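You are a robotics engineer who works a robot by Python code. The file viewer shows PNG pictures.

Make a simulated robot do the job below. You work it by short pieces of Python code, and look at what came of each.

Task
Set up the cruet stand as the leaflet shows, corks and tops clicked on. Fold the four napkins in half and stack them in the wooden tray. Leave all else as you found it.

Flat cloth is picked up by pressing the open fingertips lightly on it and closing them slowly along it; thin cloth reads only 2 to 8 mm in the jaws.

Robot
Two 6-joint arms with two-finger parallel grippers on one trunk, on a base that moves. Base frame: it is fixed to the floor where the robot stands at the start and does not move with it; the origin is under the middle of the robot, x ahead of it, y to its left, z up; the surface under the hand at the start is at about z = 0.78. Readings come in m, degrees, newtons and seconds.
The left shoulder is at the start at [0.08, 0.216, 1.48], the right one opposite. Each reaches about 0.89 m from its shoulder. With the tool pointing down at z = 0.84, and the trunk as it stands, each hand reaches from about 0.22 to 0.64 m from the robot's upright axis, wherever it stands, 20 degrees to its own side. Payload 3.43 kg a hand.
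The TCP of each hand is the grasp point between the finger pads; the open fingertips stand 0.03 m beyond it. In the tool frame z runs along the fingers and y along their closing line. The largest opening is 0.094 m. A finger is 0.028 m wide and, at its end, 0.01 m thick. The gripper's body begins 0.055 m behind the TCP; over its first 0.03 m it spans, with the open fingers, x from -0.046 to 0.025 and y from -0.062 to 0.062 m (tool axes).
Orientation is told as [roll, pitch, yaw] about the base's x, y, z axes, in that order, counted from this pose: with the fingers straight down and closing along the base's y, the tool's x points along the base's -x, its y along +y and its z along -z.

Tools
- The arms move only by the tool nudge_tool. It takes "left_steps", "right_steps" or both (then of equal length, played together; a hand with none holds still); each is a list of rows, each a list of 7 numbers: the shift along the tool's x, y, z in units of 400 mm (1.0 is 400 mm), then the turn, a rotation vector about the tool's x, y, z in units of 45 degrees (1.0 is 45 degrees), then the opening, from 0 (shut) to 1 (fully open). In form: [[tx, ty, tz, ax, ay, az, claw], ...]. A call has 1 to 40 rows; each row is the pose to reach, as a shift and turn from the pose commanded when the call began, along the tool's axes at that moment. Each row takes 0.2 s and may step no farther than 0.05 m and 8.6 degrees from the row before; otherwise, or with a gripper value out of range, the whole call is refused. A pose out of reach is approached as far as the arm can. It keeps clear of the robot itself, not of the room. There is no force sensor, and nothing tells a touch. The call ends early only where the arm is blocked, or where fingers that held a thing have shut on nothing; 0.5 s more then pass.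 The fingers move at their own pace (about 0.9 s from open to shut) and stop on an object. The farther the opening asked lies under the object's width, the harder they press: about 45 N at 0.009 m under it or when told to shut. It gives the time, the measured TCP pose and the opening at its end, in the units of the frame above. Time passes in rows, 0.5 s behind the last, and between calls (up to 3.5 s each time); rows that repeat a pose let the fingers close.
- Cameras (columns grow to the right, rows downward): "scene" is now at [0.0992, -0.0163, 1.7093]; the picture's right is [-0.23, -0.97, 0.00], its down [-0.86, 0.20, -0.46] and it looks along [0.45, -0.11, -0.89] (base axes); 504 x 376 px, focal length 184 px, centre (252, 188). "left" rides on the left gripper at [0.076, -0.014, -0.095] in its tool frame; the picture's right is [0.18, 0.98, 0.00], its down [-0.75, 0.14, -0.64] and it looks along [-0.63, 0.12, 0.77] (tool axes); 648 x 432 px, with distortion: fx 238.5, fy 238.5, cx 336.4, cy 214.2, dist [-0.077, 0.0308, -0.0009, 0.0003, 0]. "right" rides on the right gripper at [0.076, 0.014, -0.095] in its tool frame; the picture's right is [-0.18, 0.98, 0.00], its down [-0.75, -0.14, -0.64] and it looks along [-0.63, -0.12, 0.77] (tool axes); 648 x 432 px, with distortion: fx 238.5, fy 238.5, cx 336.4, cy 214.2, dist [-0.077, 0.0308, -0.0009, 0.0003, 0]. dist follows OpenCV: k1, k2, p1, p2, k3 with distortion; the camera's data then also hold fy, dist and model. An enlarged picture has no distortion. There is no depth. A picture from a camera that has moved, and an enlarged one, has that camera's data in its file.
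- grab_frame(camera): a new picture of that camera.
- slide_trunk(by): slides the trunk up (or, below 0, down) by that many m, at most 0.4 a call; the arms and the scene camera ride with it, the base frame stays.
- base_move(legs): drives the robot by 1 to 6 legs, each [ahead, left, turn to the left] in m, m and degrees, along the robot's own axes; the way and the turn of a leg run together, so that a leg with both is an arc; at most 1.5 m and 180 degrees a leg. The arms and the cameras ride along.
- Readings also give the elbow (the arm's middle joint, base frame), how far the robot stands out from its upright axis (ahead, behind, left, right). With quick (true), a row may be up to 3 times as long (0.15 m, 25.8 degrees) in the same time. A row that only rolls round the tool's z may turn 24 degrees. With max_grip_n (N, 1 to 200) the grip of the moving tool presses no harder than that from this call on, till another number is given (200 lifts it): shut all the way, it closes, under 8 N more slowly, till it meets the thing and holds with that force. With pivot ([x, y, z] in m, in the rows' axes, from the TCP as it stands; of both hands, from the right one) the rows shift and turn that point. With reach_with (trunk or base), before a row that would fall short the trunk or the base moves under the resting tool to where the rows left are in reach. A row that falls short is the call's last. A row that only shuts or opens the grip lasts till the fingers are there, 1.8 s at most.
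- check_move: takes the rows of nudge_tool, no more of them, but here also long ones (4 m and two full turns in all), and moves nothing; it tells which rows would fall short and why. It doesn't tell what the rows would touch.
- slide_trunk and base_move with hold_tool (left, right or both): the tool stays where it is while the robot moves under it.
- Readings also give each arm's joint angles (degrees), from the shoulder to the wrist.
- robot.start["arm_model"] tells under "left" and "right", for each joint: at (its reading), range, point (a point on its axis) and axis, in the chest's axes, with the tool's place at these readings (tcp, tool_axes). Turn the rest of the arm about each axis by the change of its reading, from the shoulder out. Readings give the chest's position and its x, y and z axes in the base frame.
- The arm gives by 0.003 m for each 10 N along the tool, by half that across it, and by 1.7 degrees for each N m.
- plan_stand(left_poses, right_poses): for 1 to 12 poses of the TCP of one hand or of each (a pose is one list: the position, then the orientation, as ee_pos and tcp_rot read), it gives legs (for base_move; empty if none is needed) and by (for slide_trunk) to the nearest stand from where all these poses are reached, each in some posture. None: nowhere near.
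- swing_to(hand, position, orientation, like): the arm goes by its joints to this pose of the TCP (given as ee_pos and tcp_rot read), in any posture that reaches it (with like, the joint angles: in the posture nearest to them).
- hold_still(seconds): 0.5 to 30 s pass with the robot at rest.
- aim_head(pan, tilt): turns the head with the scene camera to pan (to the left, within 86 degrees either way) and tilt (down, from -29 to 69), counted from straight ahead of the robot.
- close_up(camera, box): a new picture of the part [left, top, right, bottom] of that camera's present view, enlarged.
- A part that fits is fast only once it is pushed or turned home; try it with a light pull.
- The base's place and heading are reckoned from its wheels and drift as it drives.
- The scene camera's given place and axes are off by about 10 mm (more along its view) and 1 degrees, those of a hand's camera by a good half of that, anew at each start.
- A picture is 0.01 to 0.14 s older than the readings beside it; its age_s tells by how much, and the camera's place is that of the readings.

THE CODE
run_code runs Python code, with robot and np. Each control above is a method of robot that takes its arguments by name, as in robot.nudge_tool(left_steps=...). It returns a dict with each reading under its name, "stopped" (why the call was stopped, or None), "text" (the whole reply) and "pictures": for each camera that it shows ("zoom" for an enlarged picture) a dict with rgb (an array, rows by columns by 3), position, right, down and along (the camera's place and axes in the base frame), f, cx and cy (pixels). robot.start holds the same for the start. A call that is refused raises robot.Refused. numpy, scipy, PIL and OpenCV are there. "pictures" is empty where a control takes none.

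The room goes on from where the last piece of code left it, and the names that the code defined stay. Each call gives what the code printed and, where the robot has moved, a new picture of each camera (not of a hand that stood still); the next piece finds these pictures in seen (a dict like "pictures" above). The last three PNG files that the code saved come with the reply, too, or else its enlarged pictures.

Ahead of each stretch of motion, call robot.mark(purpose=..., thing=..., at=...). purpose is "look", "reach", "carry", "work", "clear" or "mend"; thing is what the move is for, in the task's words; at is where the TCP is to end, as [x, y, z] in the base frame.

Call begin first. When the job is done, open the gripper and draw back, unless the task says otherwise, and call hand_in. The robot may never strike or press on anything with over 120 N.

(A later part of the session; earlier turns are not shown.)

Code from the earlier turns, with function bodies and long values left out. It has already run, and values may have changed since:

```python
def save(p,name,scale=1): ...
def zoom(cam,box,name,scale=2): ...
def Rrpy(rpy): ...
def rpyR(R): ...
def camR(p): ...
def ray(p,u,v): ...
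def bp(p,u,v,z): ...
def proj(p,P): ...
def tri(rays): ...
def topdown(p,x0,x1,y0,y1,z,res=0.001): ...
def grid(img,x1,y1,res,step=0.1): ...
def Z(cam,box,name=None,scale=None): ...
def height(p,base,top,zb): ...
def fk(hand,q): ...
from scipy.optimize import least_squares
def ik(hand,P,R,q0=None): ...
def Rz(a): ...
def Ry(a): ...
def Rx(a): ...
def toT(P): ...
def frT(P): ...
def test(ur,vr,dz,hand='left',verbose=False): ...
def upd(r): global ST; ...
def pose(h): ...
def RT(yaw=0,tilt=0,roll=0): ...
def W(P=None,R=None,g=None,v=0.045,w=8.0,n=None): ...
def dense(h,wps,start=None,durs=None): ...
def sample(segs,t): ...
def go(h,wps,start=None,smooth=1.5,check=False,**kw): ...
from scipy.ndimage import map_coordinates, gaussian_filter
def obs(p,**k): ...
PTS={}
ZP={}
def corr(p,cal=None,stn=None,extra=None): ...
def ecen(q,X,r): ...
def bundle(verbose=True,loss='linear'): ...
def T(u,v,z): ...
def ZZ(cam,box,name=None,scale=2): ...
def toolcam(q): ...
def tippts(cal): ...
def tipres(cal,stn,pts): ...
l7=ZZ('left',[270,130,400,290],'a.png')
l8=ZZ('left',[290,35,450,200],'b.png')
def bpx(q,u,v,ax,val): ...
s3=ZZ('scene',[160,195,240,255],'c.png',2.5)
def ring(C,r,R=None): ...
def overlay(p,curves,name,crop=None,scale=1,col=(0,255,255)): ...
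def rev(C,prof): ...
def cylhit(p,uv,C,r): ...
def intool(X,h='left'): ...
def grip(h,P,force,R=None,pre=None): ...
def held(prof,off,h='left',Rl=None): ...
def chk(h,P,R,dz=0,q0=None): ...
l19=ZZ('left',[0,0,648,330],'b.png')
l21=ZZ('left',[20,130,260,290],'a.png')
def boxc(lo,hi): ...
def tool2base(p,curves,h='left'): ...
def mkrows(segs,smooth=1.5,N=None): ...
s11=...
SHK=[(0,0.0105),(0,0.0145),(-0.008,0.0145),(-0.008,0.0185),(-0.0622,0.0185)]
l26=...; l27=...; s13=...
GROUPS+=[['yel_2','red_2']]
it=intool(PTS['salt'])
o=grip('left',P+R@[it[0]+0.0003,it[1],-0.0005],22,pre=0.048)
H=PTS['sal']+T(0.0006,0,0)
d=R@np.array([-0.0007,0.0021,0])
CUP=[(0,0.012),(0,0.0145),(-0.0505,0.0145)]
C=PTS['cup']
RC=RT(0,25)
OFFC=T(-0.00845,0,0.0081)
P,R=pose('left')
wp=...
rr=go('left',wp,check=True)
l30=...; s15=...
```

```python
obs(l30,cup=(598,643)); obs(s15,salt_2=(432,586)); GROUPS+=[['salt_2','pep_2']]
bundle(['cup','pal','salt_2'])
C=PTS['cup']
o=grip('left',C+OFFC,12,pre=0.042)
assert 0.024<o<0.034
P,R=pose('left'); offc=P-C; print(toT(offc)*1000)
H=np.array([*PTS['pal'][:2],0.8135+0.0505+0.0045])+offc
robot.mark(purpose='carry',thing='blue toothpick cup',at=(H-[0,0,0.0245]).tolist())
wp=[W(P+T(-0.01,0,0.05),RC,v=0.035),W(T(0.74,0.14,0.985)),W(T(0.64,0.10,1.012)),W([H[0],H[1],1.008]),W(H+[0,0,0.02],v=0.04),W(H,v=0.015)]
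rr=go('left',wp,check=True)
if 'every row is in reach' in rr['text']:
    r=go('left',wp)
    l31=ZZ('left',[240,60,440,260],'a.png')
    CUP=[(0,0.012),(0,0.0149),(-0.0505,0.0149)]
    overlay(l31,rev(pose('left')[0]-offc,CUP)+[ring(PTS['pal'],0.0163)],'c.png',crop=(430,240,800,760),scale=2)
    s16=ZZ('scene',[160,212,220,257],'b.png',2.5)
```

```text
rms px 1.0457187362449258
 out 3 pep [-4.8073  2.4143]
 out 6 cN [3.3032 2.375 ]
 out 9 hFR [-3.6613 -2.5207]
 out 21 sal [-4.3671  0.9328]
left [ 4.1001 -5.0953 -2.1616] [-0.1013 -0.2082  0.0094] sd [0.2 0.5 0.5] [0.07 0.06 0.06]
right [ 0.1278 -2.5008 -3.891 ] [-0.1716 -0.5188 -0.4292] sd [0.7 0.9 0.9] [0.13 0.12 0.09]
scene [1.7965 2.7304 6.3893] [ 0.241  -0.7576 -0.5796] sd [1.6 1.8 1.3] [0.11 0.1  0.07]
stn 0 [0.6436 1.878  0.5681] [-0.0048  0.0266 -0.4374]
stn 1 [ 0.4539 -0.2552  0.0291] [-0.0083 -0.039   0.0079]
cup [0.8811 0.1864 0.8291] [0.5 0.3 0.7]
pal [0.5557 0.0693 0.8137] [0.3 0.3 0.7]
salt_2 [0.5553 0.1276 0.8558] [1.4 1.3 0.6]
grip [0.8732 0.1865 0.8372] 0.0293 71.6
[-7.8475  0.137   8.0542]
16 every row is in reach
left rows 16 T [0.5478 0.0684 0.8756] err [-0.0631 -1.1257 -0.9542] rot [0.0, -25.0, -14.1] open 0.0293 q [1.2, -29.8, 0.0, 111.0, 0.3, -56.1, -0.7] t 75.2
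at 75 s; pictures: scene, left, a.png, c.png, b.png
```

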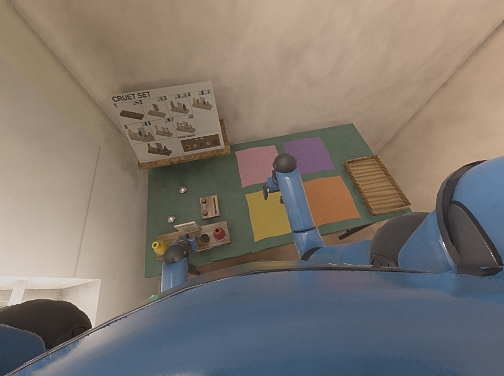

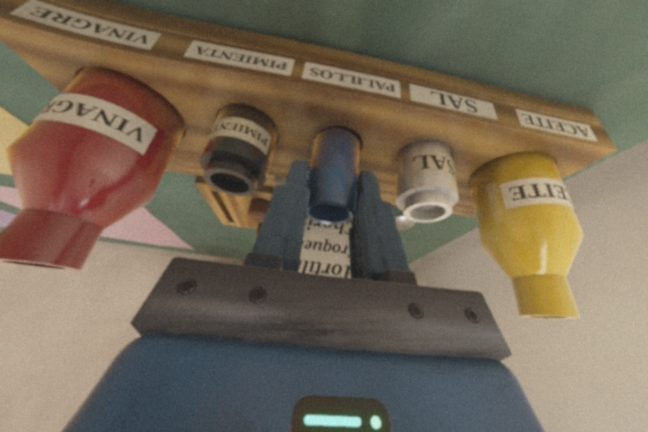

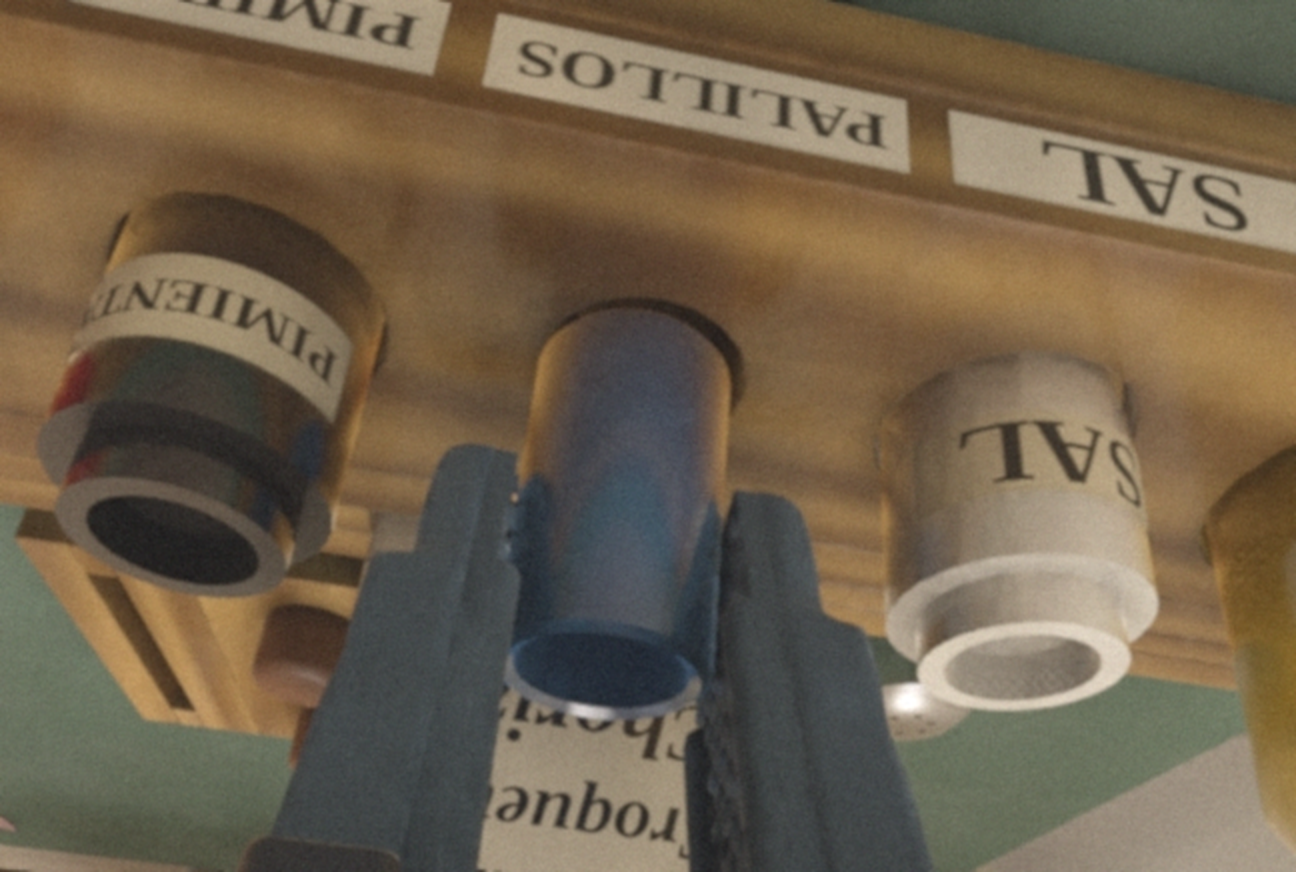

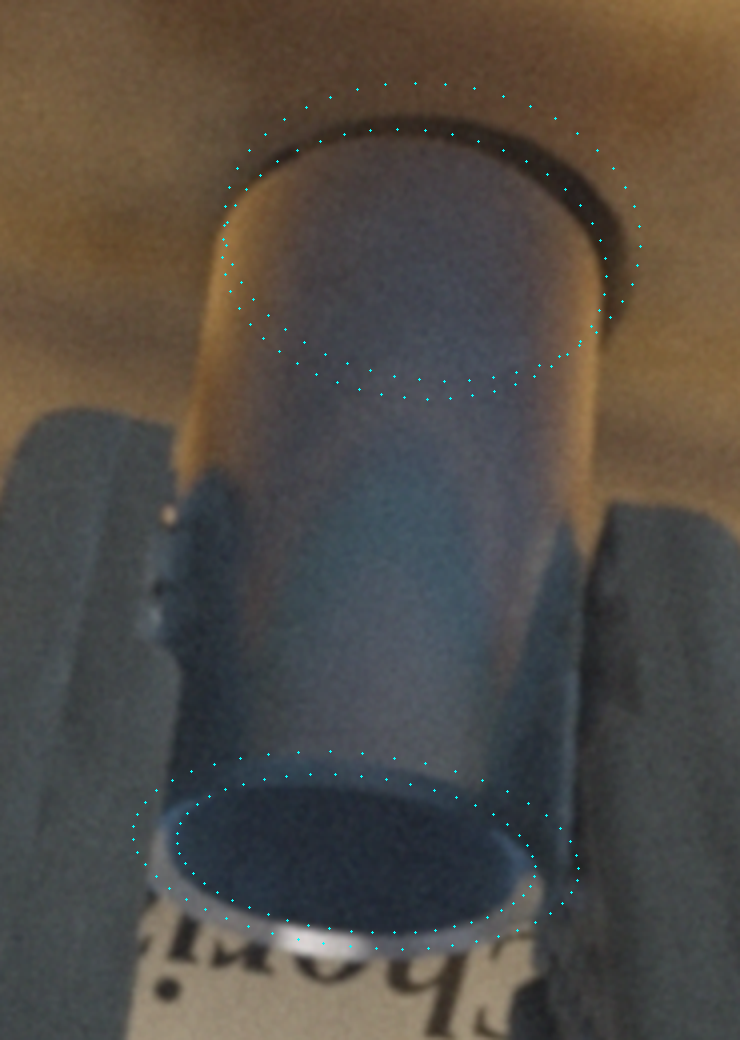

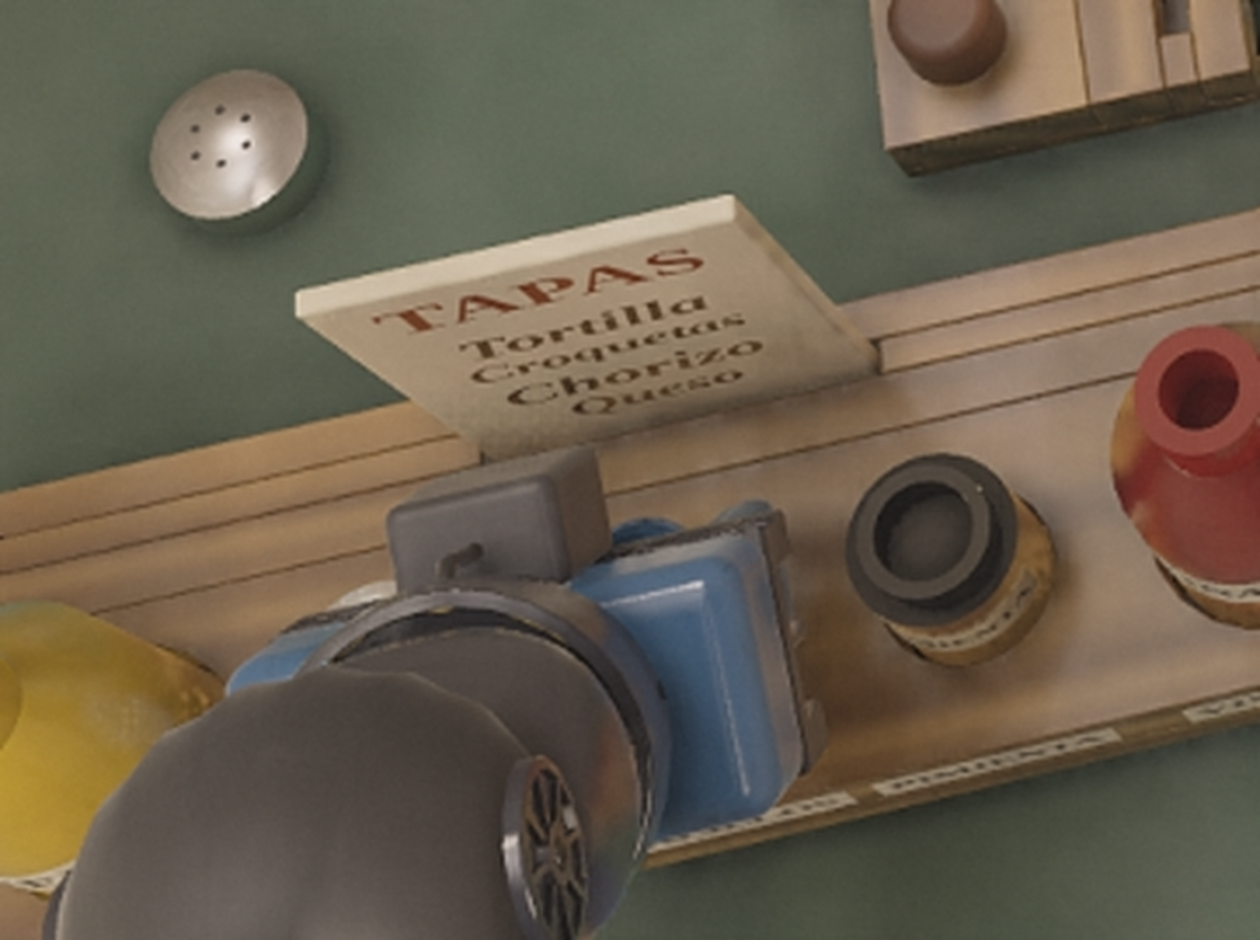

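```python
P,R=pose('left'); d=T(0.0013,0.0011,0)
r=go('left',[W(P+d,n=1.5),W(P+d+[0,0,-0.010],v=0.004),W(P+d+[0,0,-0.0235],v=0.008)],smooth=0.6)
l32=ZZ('left',[240,60,440,260],'a.png')
# cork model from earlier pictures
for nm,p,uv in [('c1',l8,(840,372)),('c1',l21,(843,147)),('c1',s3,(703,276)),('c1',l19,(142,55))]: print(toT(bp(corr(p),*uv,0.818)))
print(tri([ray(corr(p),*uv) for p,uv in [(l8,(840,372)),(l21,(843,147)),(s3,(703,276)),(l19,(142,55))]]))
K1=tri([ray(corr(p),*uv) for p,uv in [(l8,(840,372)),(l21,(843,147)),(s3,(703,276)),(l19,(142,55))]])[0]
K2=tri([ray(corr(p),*uv) for p,uv in [(l8,(701,762)),(l7,(900,263)),(s3,(681,87)),(l19,(382,116))]]); print(K2); K2=K2[0]; print(toT(K1),toT(K2))
CORK=[(0.001,0.010),(-0.002,0.0125),(-0.018,0.0125)]
overlay(l8,rev(K1,CORK)+rev(K2,CORK),'b.png',crop=(580,230,980,850),scale=1.6)
overlay(l21,rev(K1,CORK),'c.png',crop=(720,20,1020,240),scale=3)
```

```text
left rows 7 T [0.5488 0.0692 0.8532] err [-0.2839 -0.224   1.1   ] rot [0.0, -25.0, -14.1] open 0.0293 q [1.5, -28.6, 0.0, 106.1, 0.5, -52.5, -1.1] t 76.9
[ 0.6904 -0.0002  0.818 ]
[ 0.6907 -0.0021  0.818 ]
[0.6911 0.0004 0.818 ]
[0.6923 0.0005 0.818 ]
(array([ 0.6702, -0.1695,  0.8164]), [0.0006, 0.001, 0.0007, 0.0003])
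(array([ 0.7374, -0.1865,  0.8175]), [0.0004, 0.0005, 0.0005, 0.0002])
[0.6913 0.0001 0.8164] [0.7606 0.0001 0.8175]
at 77 s; pictures: scene, left, a.png, b.png, c.png
```

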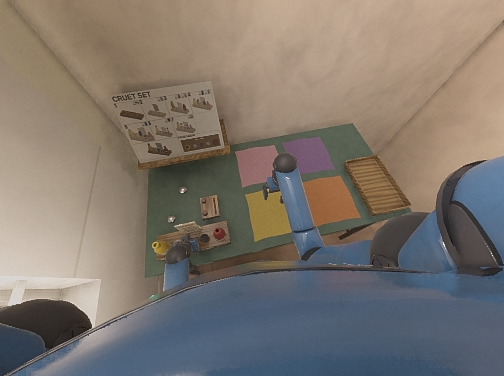

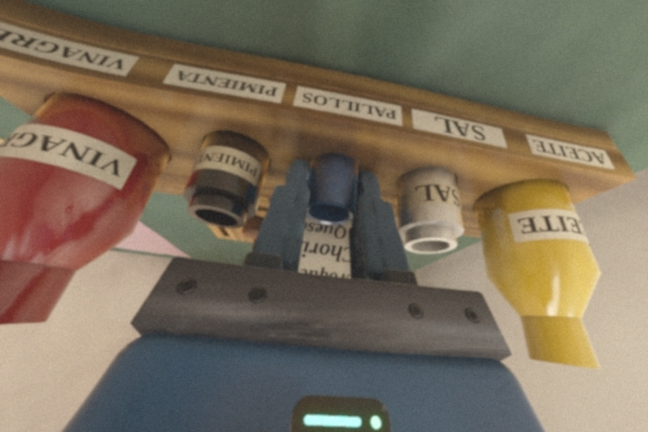

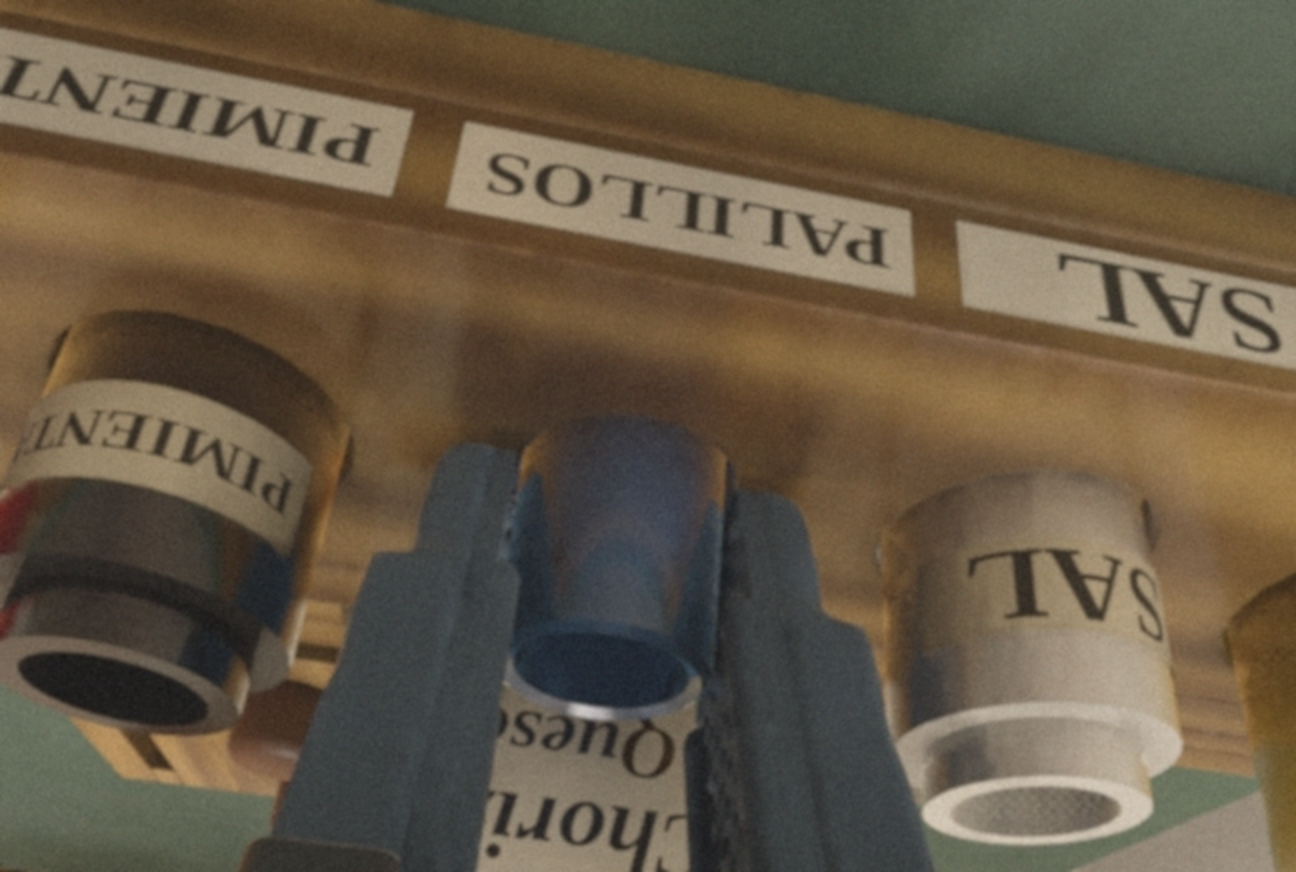

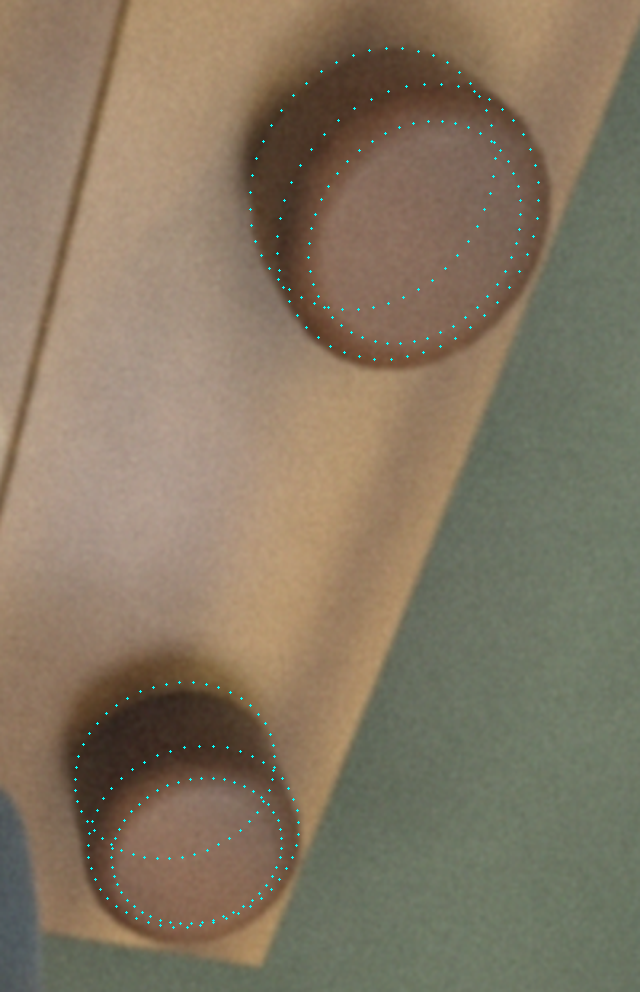

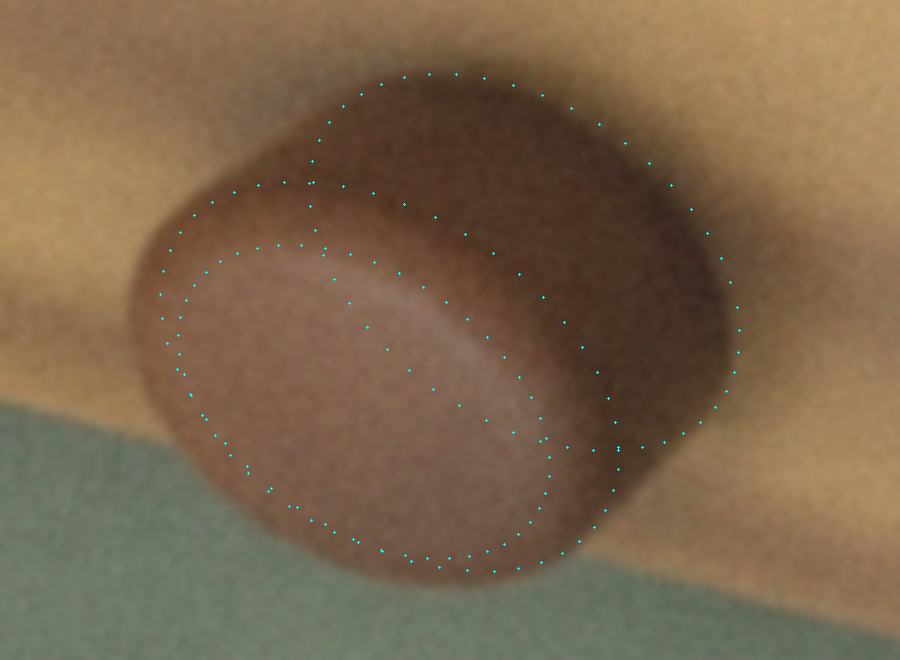

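```python
P,R=pose('left')
robot.mark(purpose='clear',thing='blue toothpick cup',at=(P+[0,0,0.06]).tolist())
r=go('left',[W(g=0.038,n=1)],smooth=0.01)
K1=T(0.6915,0.0003,0.8325); K2=T(0.761,0.0003,0.8325)
robot.mark(purpose='reach',thing='cork',at=K1.tolist())
P,R=pose('left')
wp=[W(P+T(-0.008,0,0.06),v=0.035),W(T(0.55,0.05,0.98),RT(0,15)),W(T(0.62,0.0,0.985),RT(0,5),g=0.046),W(K1+[0,0,0.12],RT(0)),W(K1+[0,0,0.03]),W(K1,v=0.025)]
rr=go('left',wp,check=True)
if 'every row is in reach' in rr['text']:
    r=go('left',wp)
    l33=ZZ('left',[260,120,410,260],'a.png')
    CORK=[(0.0,0.010),(-0.003,0.013),(-0.020,0.013)]
    overlay(l33,rev(K1-[0,0,0.013],CORK),'b.png',crop=(380,200,880,700),scale=1.6)
    s17=ZZ('scene',[140,205,250,262],'c.png',2.5)
```

```text
left rows 2 T [0.5491 0.0691 0.8519] err [ 0.3399 -0.1203 -1.3   ] rot [0.0, -25.0, -14.1] open 0.0382 q [1.5, -28.5, 0.0, 105.8, 0.5, -52.2, -1.1] t 77.9
12 every row is in reach
left rows 12 T [0.6916 0.0005 0.8346] err [0.1161 0.173  2.1   ] rot [-0.1, -0.3, -14.0] open 0.0464 q [-9.1, 8.1, 0.0, 72.8, 0.0, -80.6, 9.8] t 80.7
at 81 s; pictures: scene, left, a.png, b.png, c.png
```

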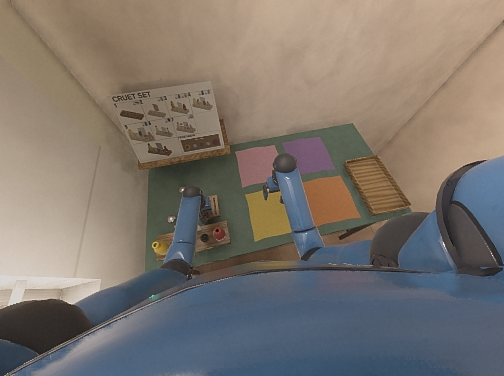

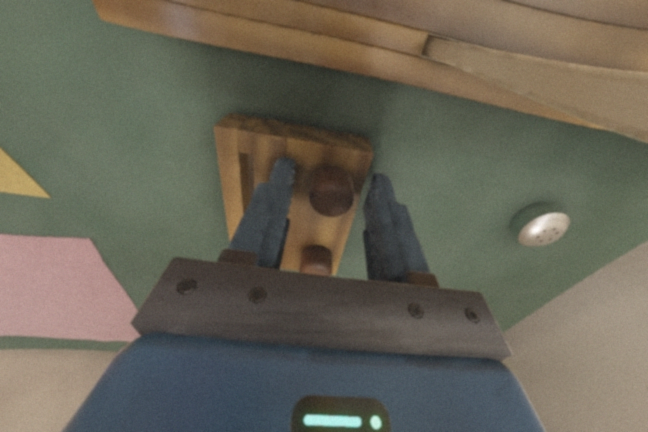

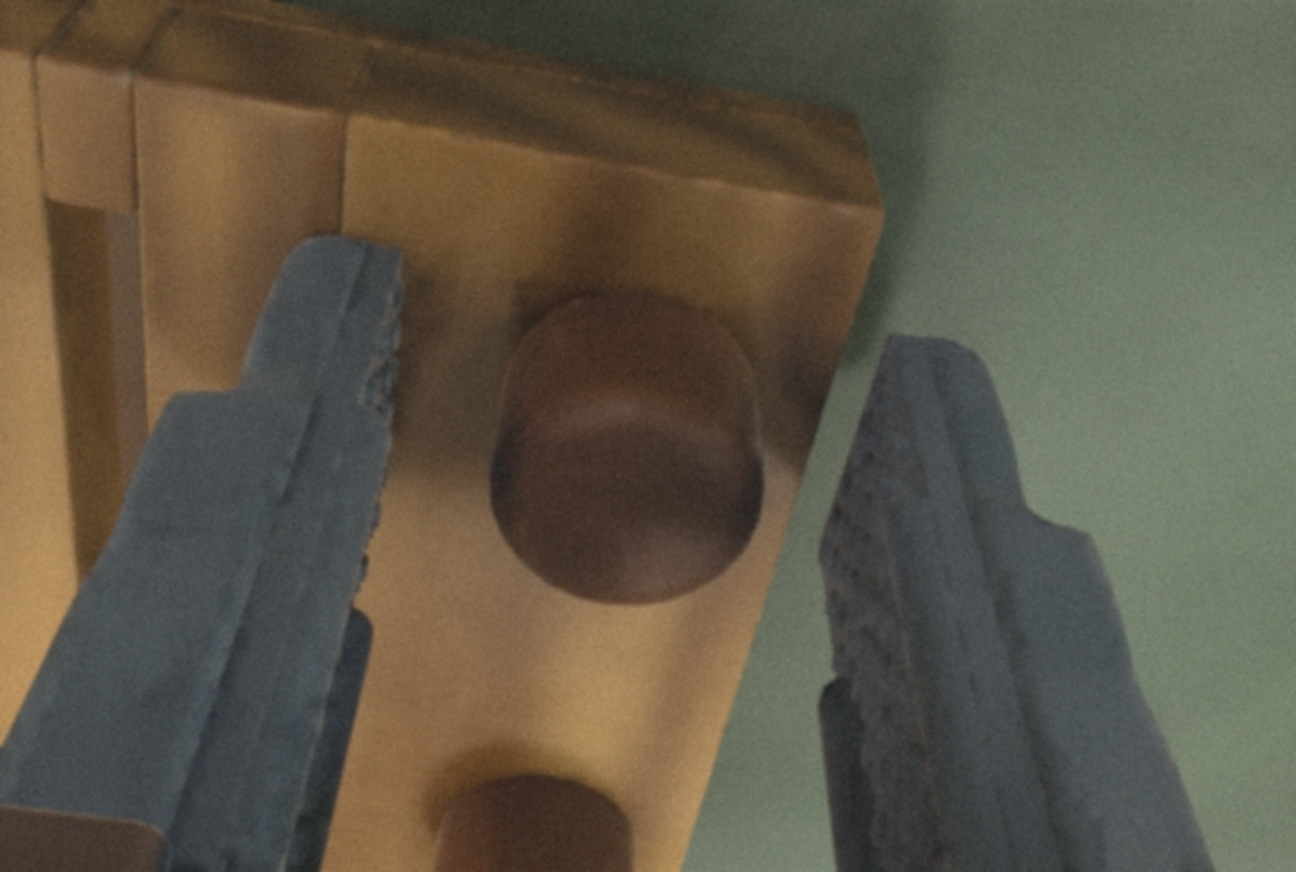

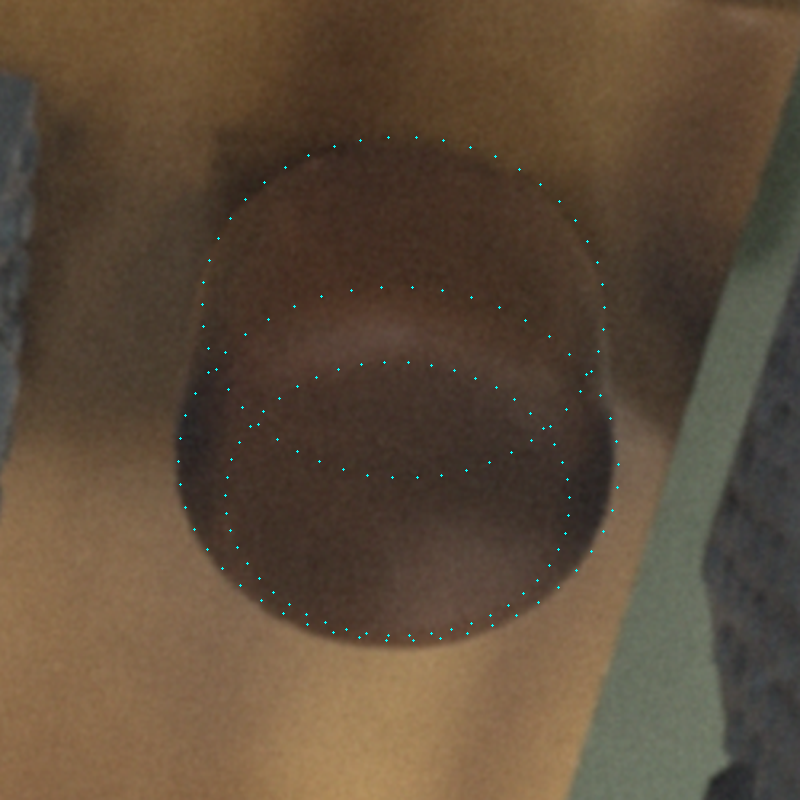

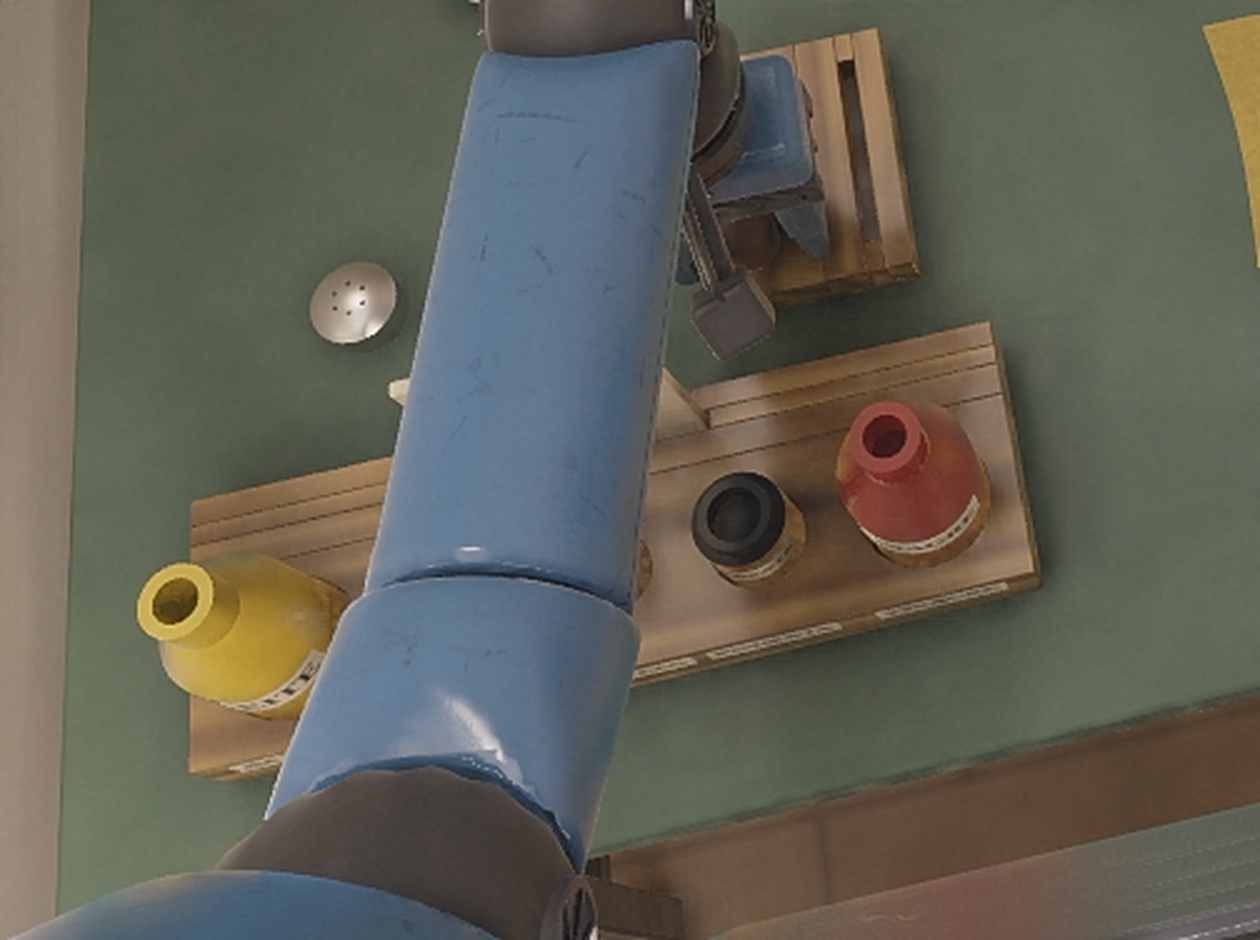

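```python
P,R=pose('left')
o=grip('left',P+[0,0,0.0018],45,pre=0.040)
assert 0.02<o<0.031
P,R=pose('left'); kz=P[2]-0.800; print('head underside below TCP',kz)
M=PTS['red_2']
robot.mark(purpose='carry',thing='cork',at=[M[0],M[1],0.912+kz])
wp=[W(P+[0,0,0.03],v=0.02),W(P+T(-0.01,-0.008,0.125),RT(0)),W(T(0.61,-0.05,0.978)),W([M[0],M[1],0.978]),W([M[0],M[1],0.912+kz+0.023],v=0.012)]
rr=go('left',wp,check=True)
if 'every row is in reach' in rr['text']:
    r=go('left',wp)
    l34=ZZ('left',[275,115,395,235],'a.png')
    s18=ZZ('scene',[195,215,240,250],'b.png',2.5)
    r5=ZZ('right',[500,0,648,120],'c.png')
```

```text
grip [0.6911 0.0008 0.835 ] 0.0238 81.8
head underside below TCP 0.03499999999999992
9 every row is in reach
left rows 9 T [ 0.557  -0.0618  0.9699] err [ 0.6986  0.0501 -0.1   ] rot [-0.1, 0.2, -14.4] open 0.0238 q [-26.0, -10.3, 0.0, 117.5, 0.2, -107.2, 26.3] t 84.1
at 84 s; pictures: scene, left, a.png, b.png, c.png
```

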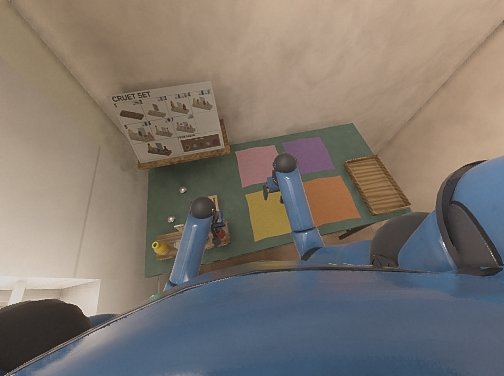

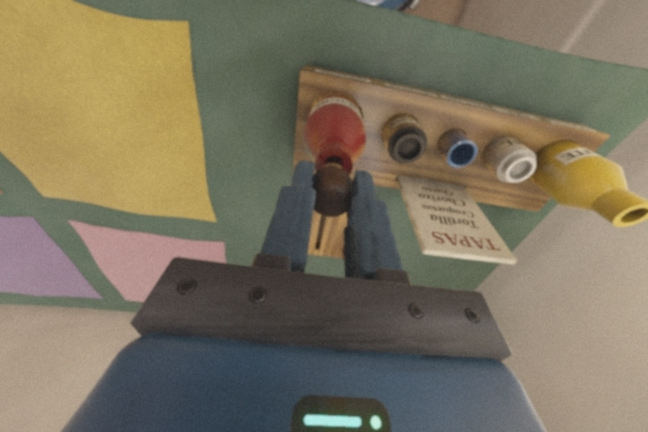

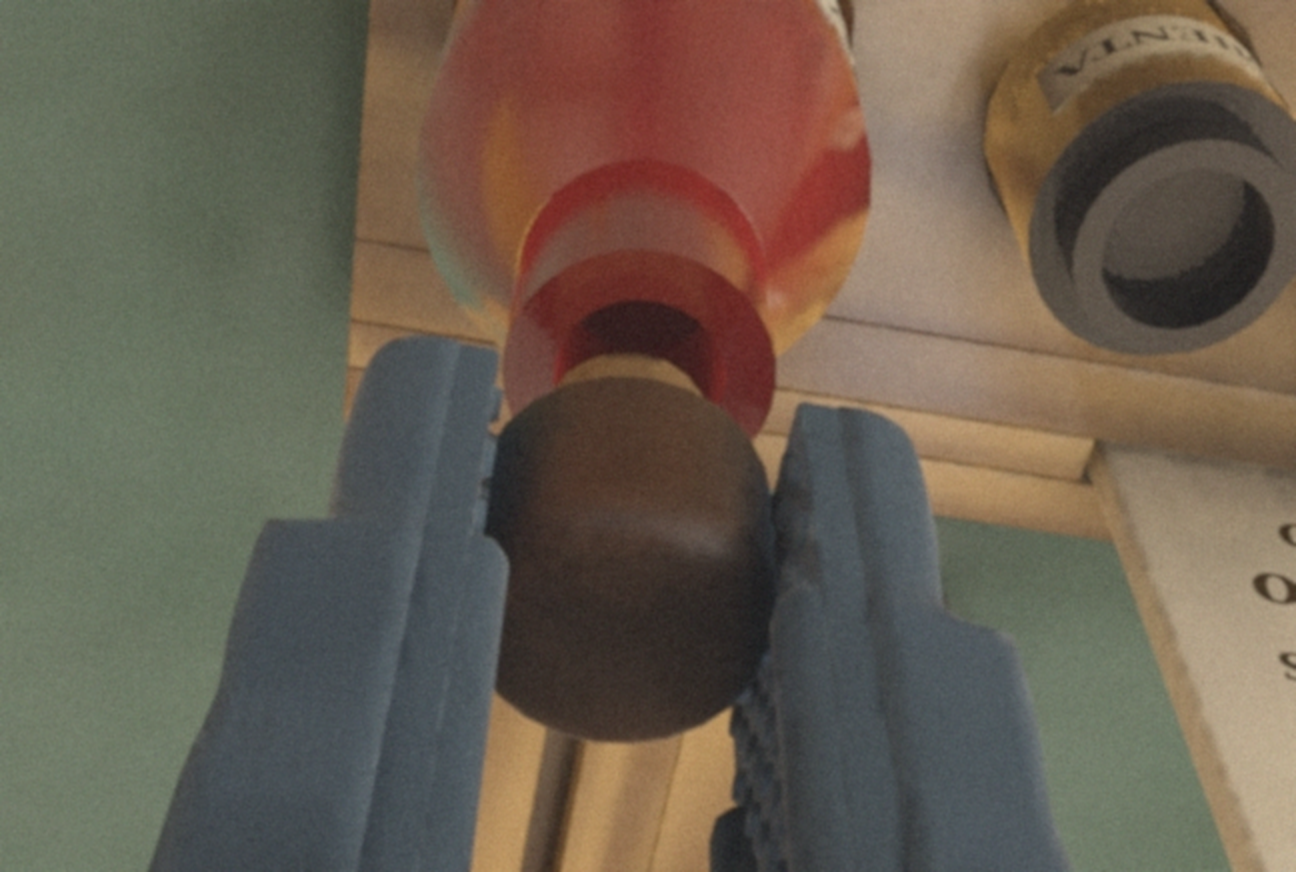

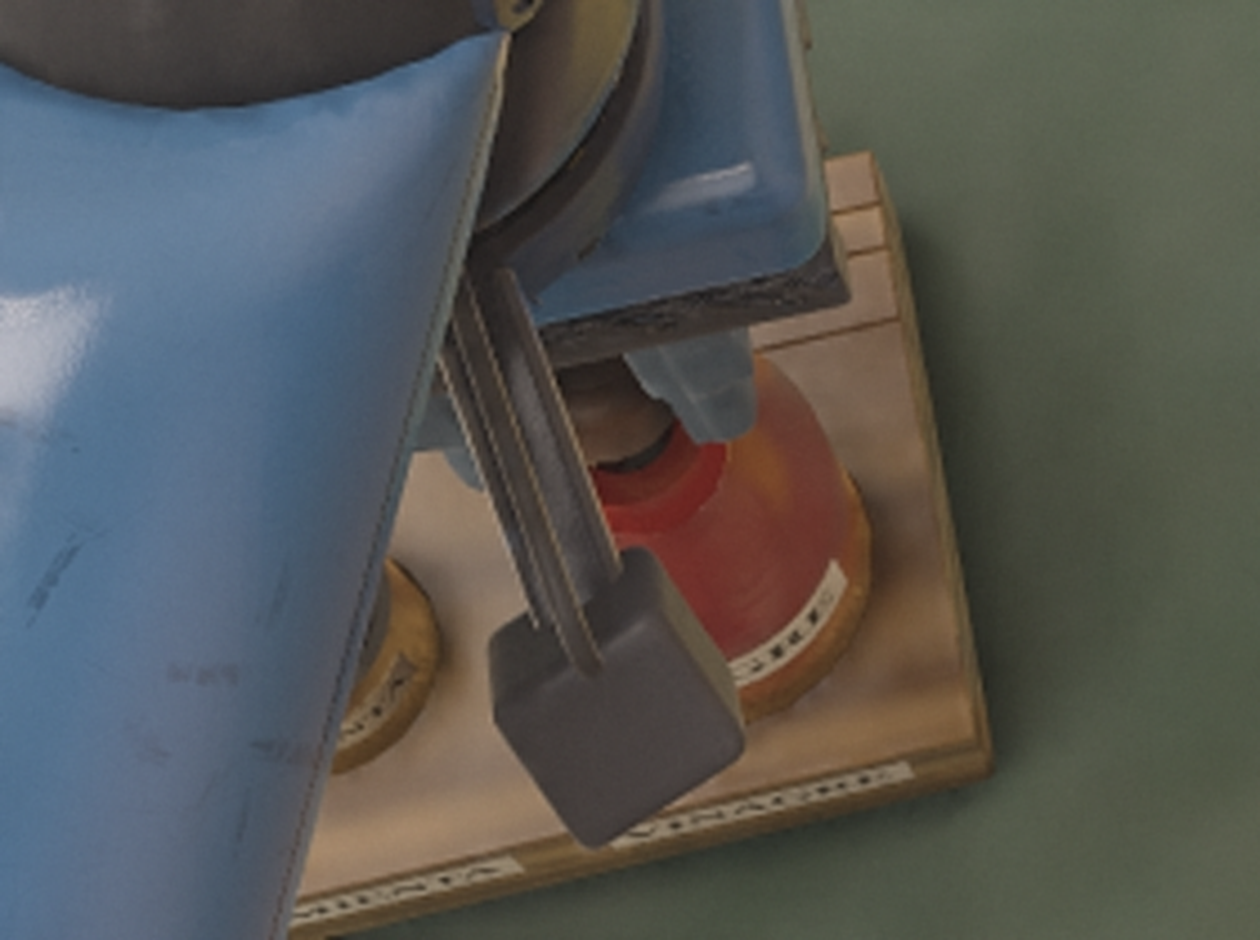

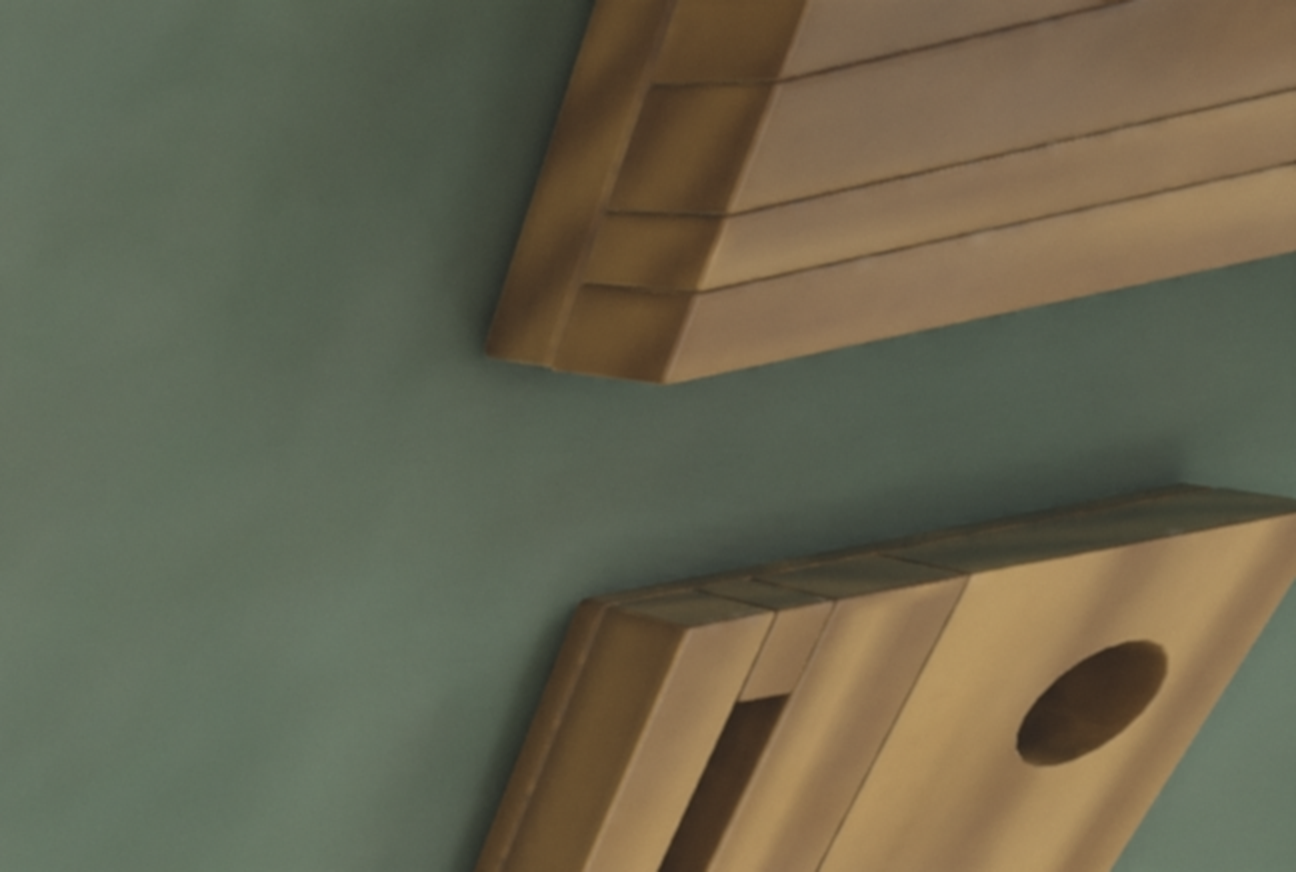

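```python
def fitring(q,uvs,z,r=None,refine=5):
    g=gaussian_filter(np.asarray(q['rgb']).astype(float),(1.5,1.5,0))
    def fit(X):
        s=least_squares(lambda x:np.linalg.norm(X[:,:2]-x[:2],axis=1)-(r or x[2]),np.r_[X[:,:2].mean(0)-[0.003,0],0.012],loss='soft_l1',f_scale=0.0001); x=s.x.copy(); x[2]=r or x[2]; return x,np.sqrt((s.fun**2).mean())
    X=np.array([bp(q,u,v,z) for u,v in uvs]); x,e=fit(X)
    return np.array([x[0],x[1],z]),x[2],e
t=toolcam(corr(l34))
mouth=[(503,370),(512,320),(545,280),(590,257),(640,250),(700,262),(745,297),(770,340),(776,375),(770,410),(508,405)]
bore=[(557,375),(565,340),(595,310),(640,300),(680,310),(708,340),(718,375)]
head=[(520,415),(550,392),(590,379),(630,376),(670,383),(710,400),(740,428),(760,458)]
peg=[(562,378),(585,360),(625,352),(660,358),(690,378)]
for z in (0.0567,0.0577,0.0587): print('mouth',[np.round(np.array(a)*1000,2) for a in fitring(t,mouth,z)],[np.round(np.array(a)*1000,2) for a in fitring(t,bore,z)])
for z in (0.034,0.035): print('head',[np.round(np.array(a)*1000,2) for a in fitring(t,head,z,0.013)])
for z in (0.047,0.049,0.051): print('peg',[np.round(np.array(a)*1000,2) for a in fitring(t,peg,z,0.0075)])
CORKT=[(0.0,0.010),(-0.003,0.013),(-0.0205,0.013),(-0.0345,0.0075)]
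overlay(l34,held(CORKT,[0,0,0.0145]),'a.png',crop=(450,220,830,780),scale=1.8)
l35=ZZ('left',[370,100,560,200],'b.png')
l36=ZZ('left',[520,130,648,240],'c.png')
```

```text
mouth [array([ 0.57,  0.34, 56.7 ]), np.float64(13.41), np.float64(0.1)] [array([ 0.99,  0.12, 56.7 ]), np.float64(7.88), np.float64(0.05)]
mouth [array([ 0.03,  0.43, 57.7 ]), np.float64(13.5), np.float64(0.1)] [array([ 0.45,  0.2 , 57.7 ]), np.float64(7.93), np.float64(0.05)]
mouth [array([-0.51,  0.51, 58.7 ]), np.float64(13.59), np.float64(0.1)] [array([-0.08,  0.29, 58.7 ]), np.float64(7.98), np.float64(0.05)]
head [array([-0.04, -0.67, 34.  ]), np.float64(13.0), np.float64(0.12)]
head [array([-0.57, -0.56, 35.  ]), np.float64(13.0), np.float64(0.1)]
peg [array([ 0.94, -0.8 , 47.  ]), np.float64(7.5), np.float64(0.07)]
peg [array([-0.09, -0.67, 49.  ]), np.float64(7.5), np.float64(0.09)]
peg [array([-1.12, -0.54, 51.  ]), np.float64(7.5), np.float64(0.11)]
at 84 s; pictures: a.png, b.png, c.png
```

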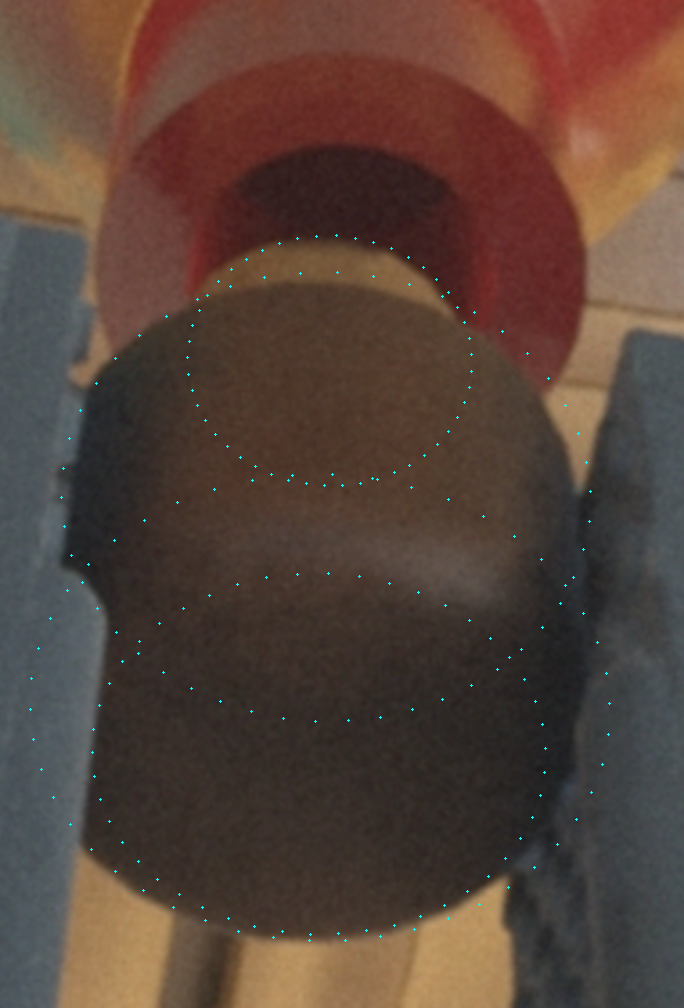

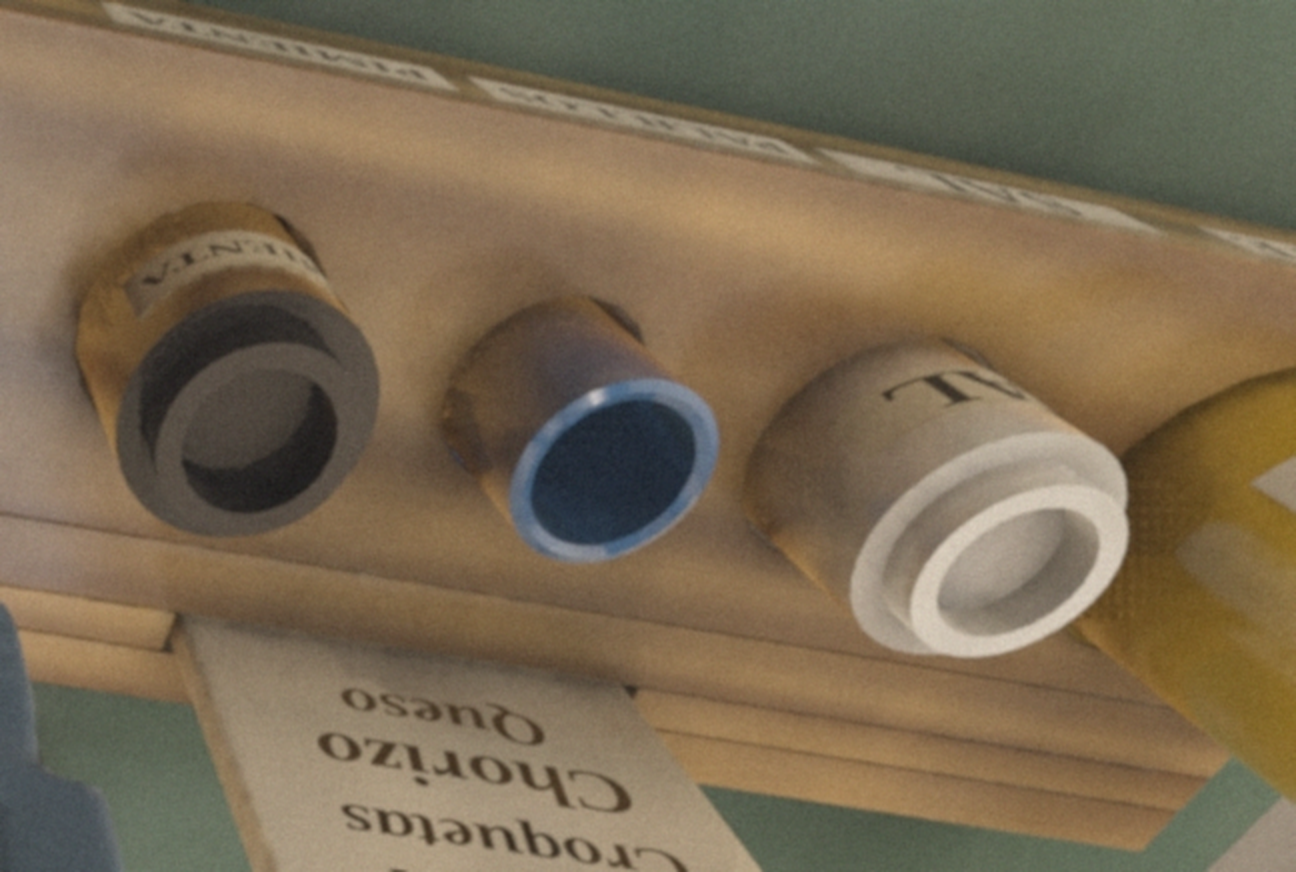

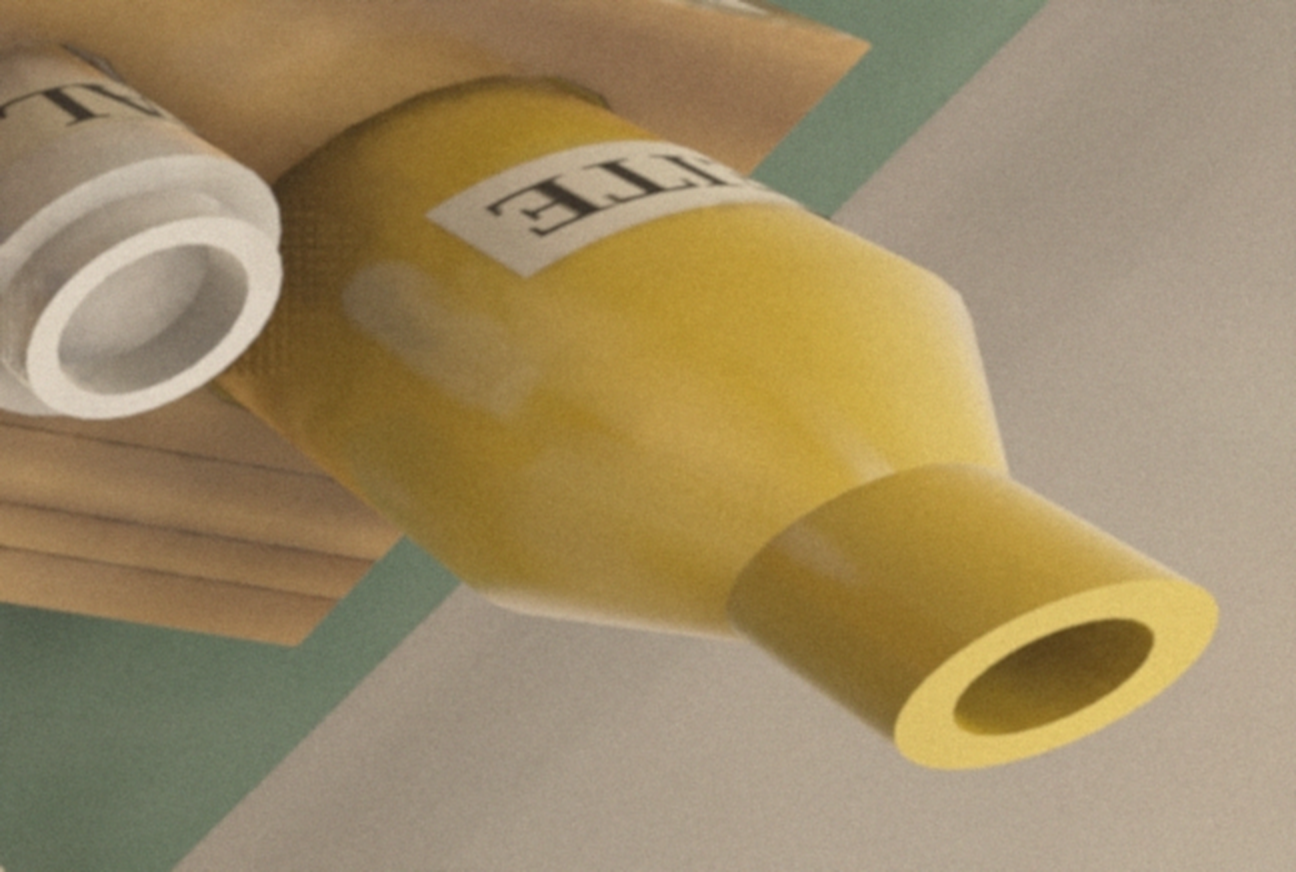

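```python
obs(l35,pep_2=(258,437),salt_2=(1019,571)); obs(l36,yel_2=(1056,675),FL=(871,44),BL=(298,646))
robot.mark(purpose='work',thing='cork',at=[M[0],M[1],0.947])
P,R=pose('left'); d=R@np.array([0.00065,0.00095,0]); d[2]=0
r=go('left',[W(P+d+[0,0,-0.004],n=1.5),W(P+d+[0,0,-0.0155],v=0.004)],smooth=0.6)
l37=ZZ('left',[275,115,395,235],'a.png')
```

```text
left rows 5 T [ 0.5563 -0.0606  0.9548] err [-0.06    0.2099  0.4   ] rot [-0.1, 0.1, -14.4] open 0.0238 q [-25.8, -10.8, 0.0, 115.2, 0.2, -104.4, 26.2] t 85.3
at 85 s; pictures: scene, left, a.png
```

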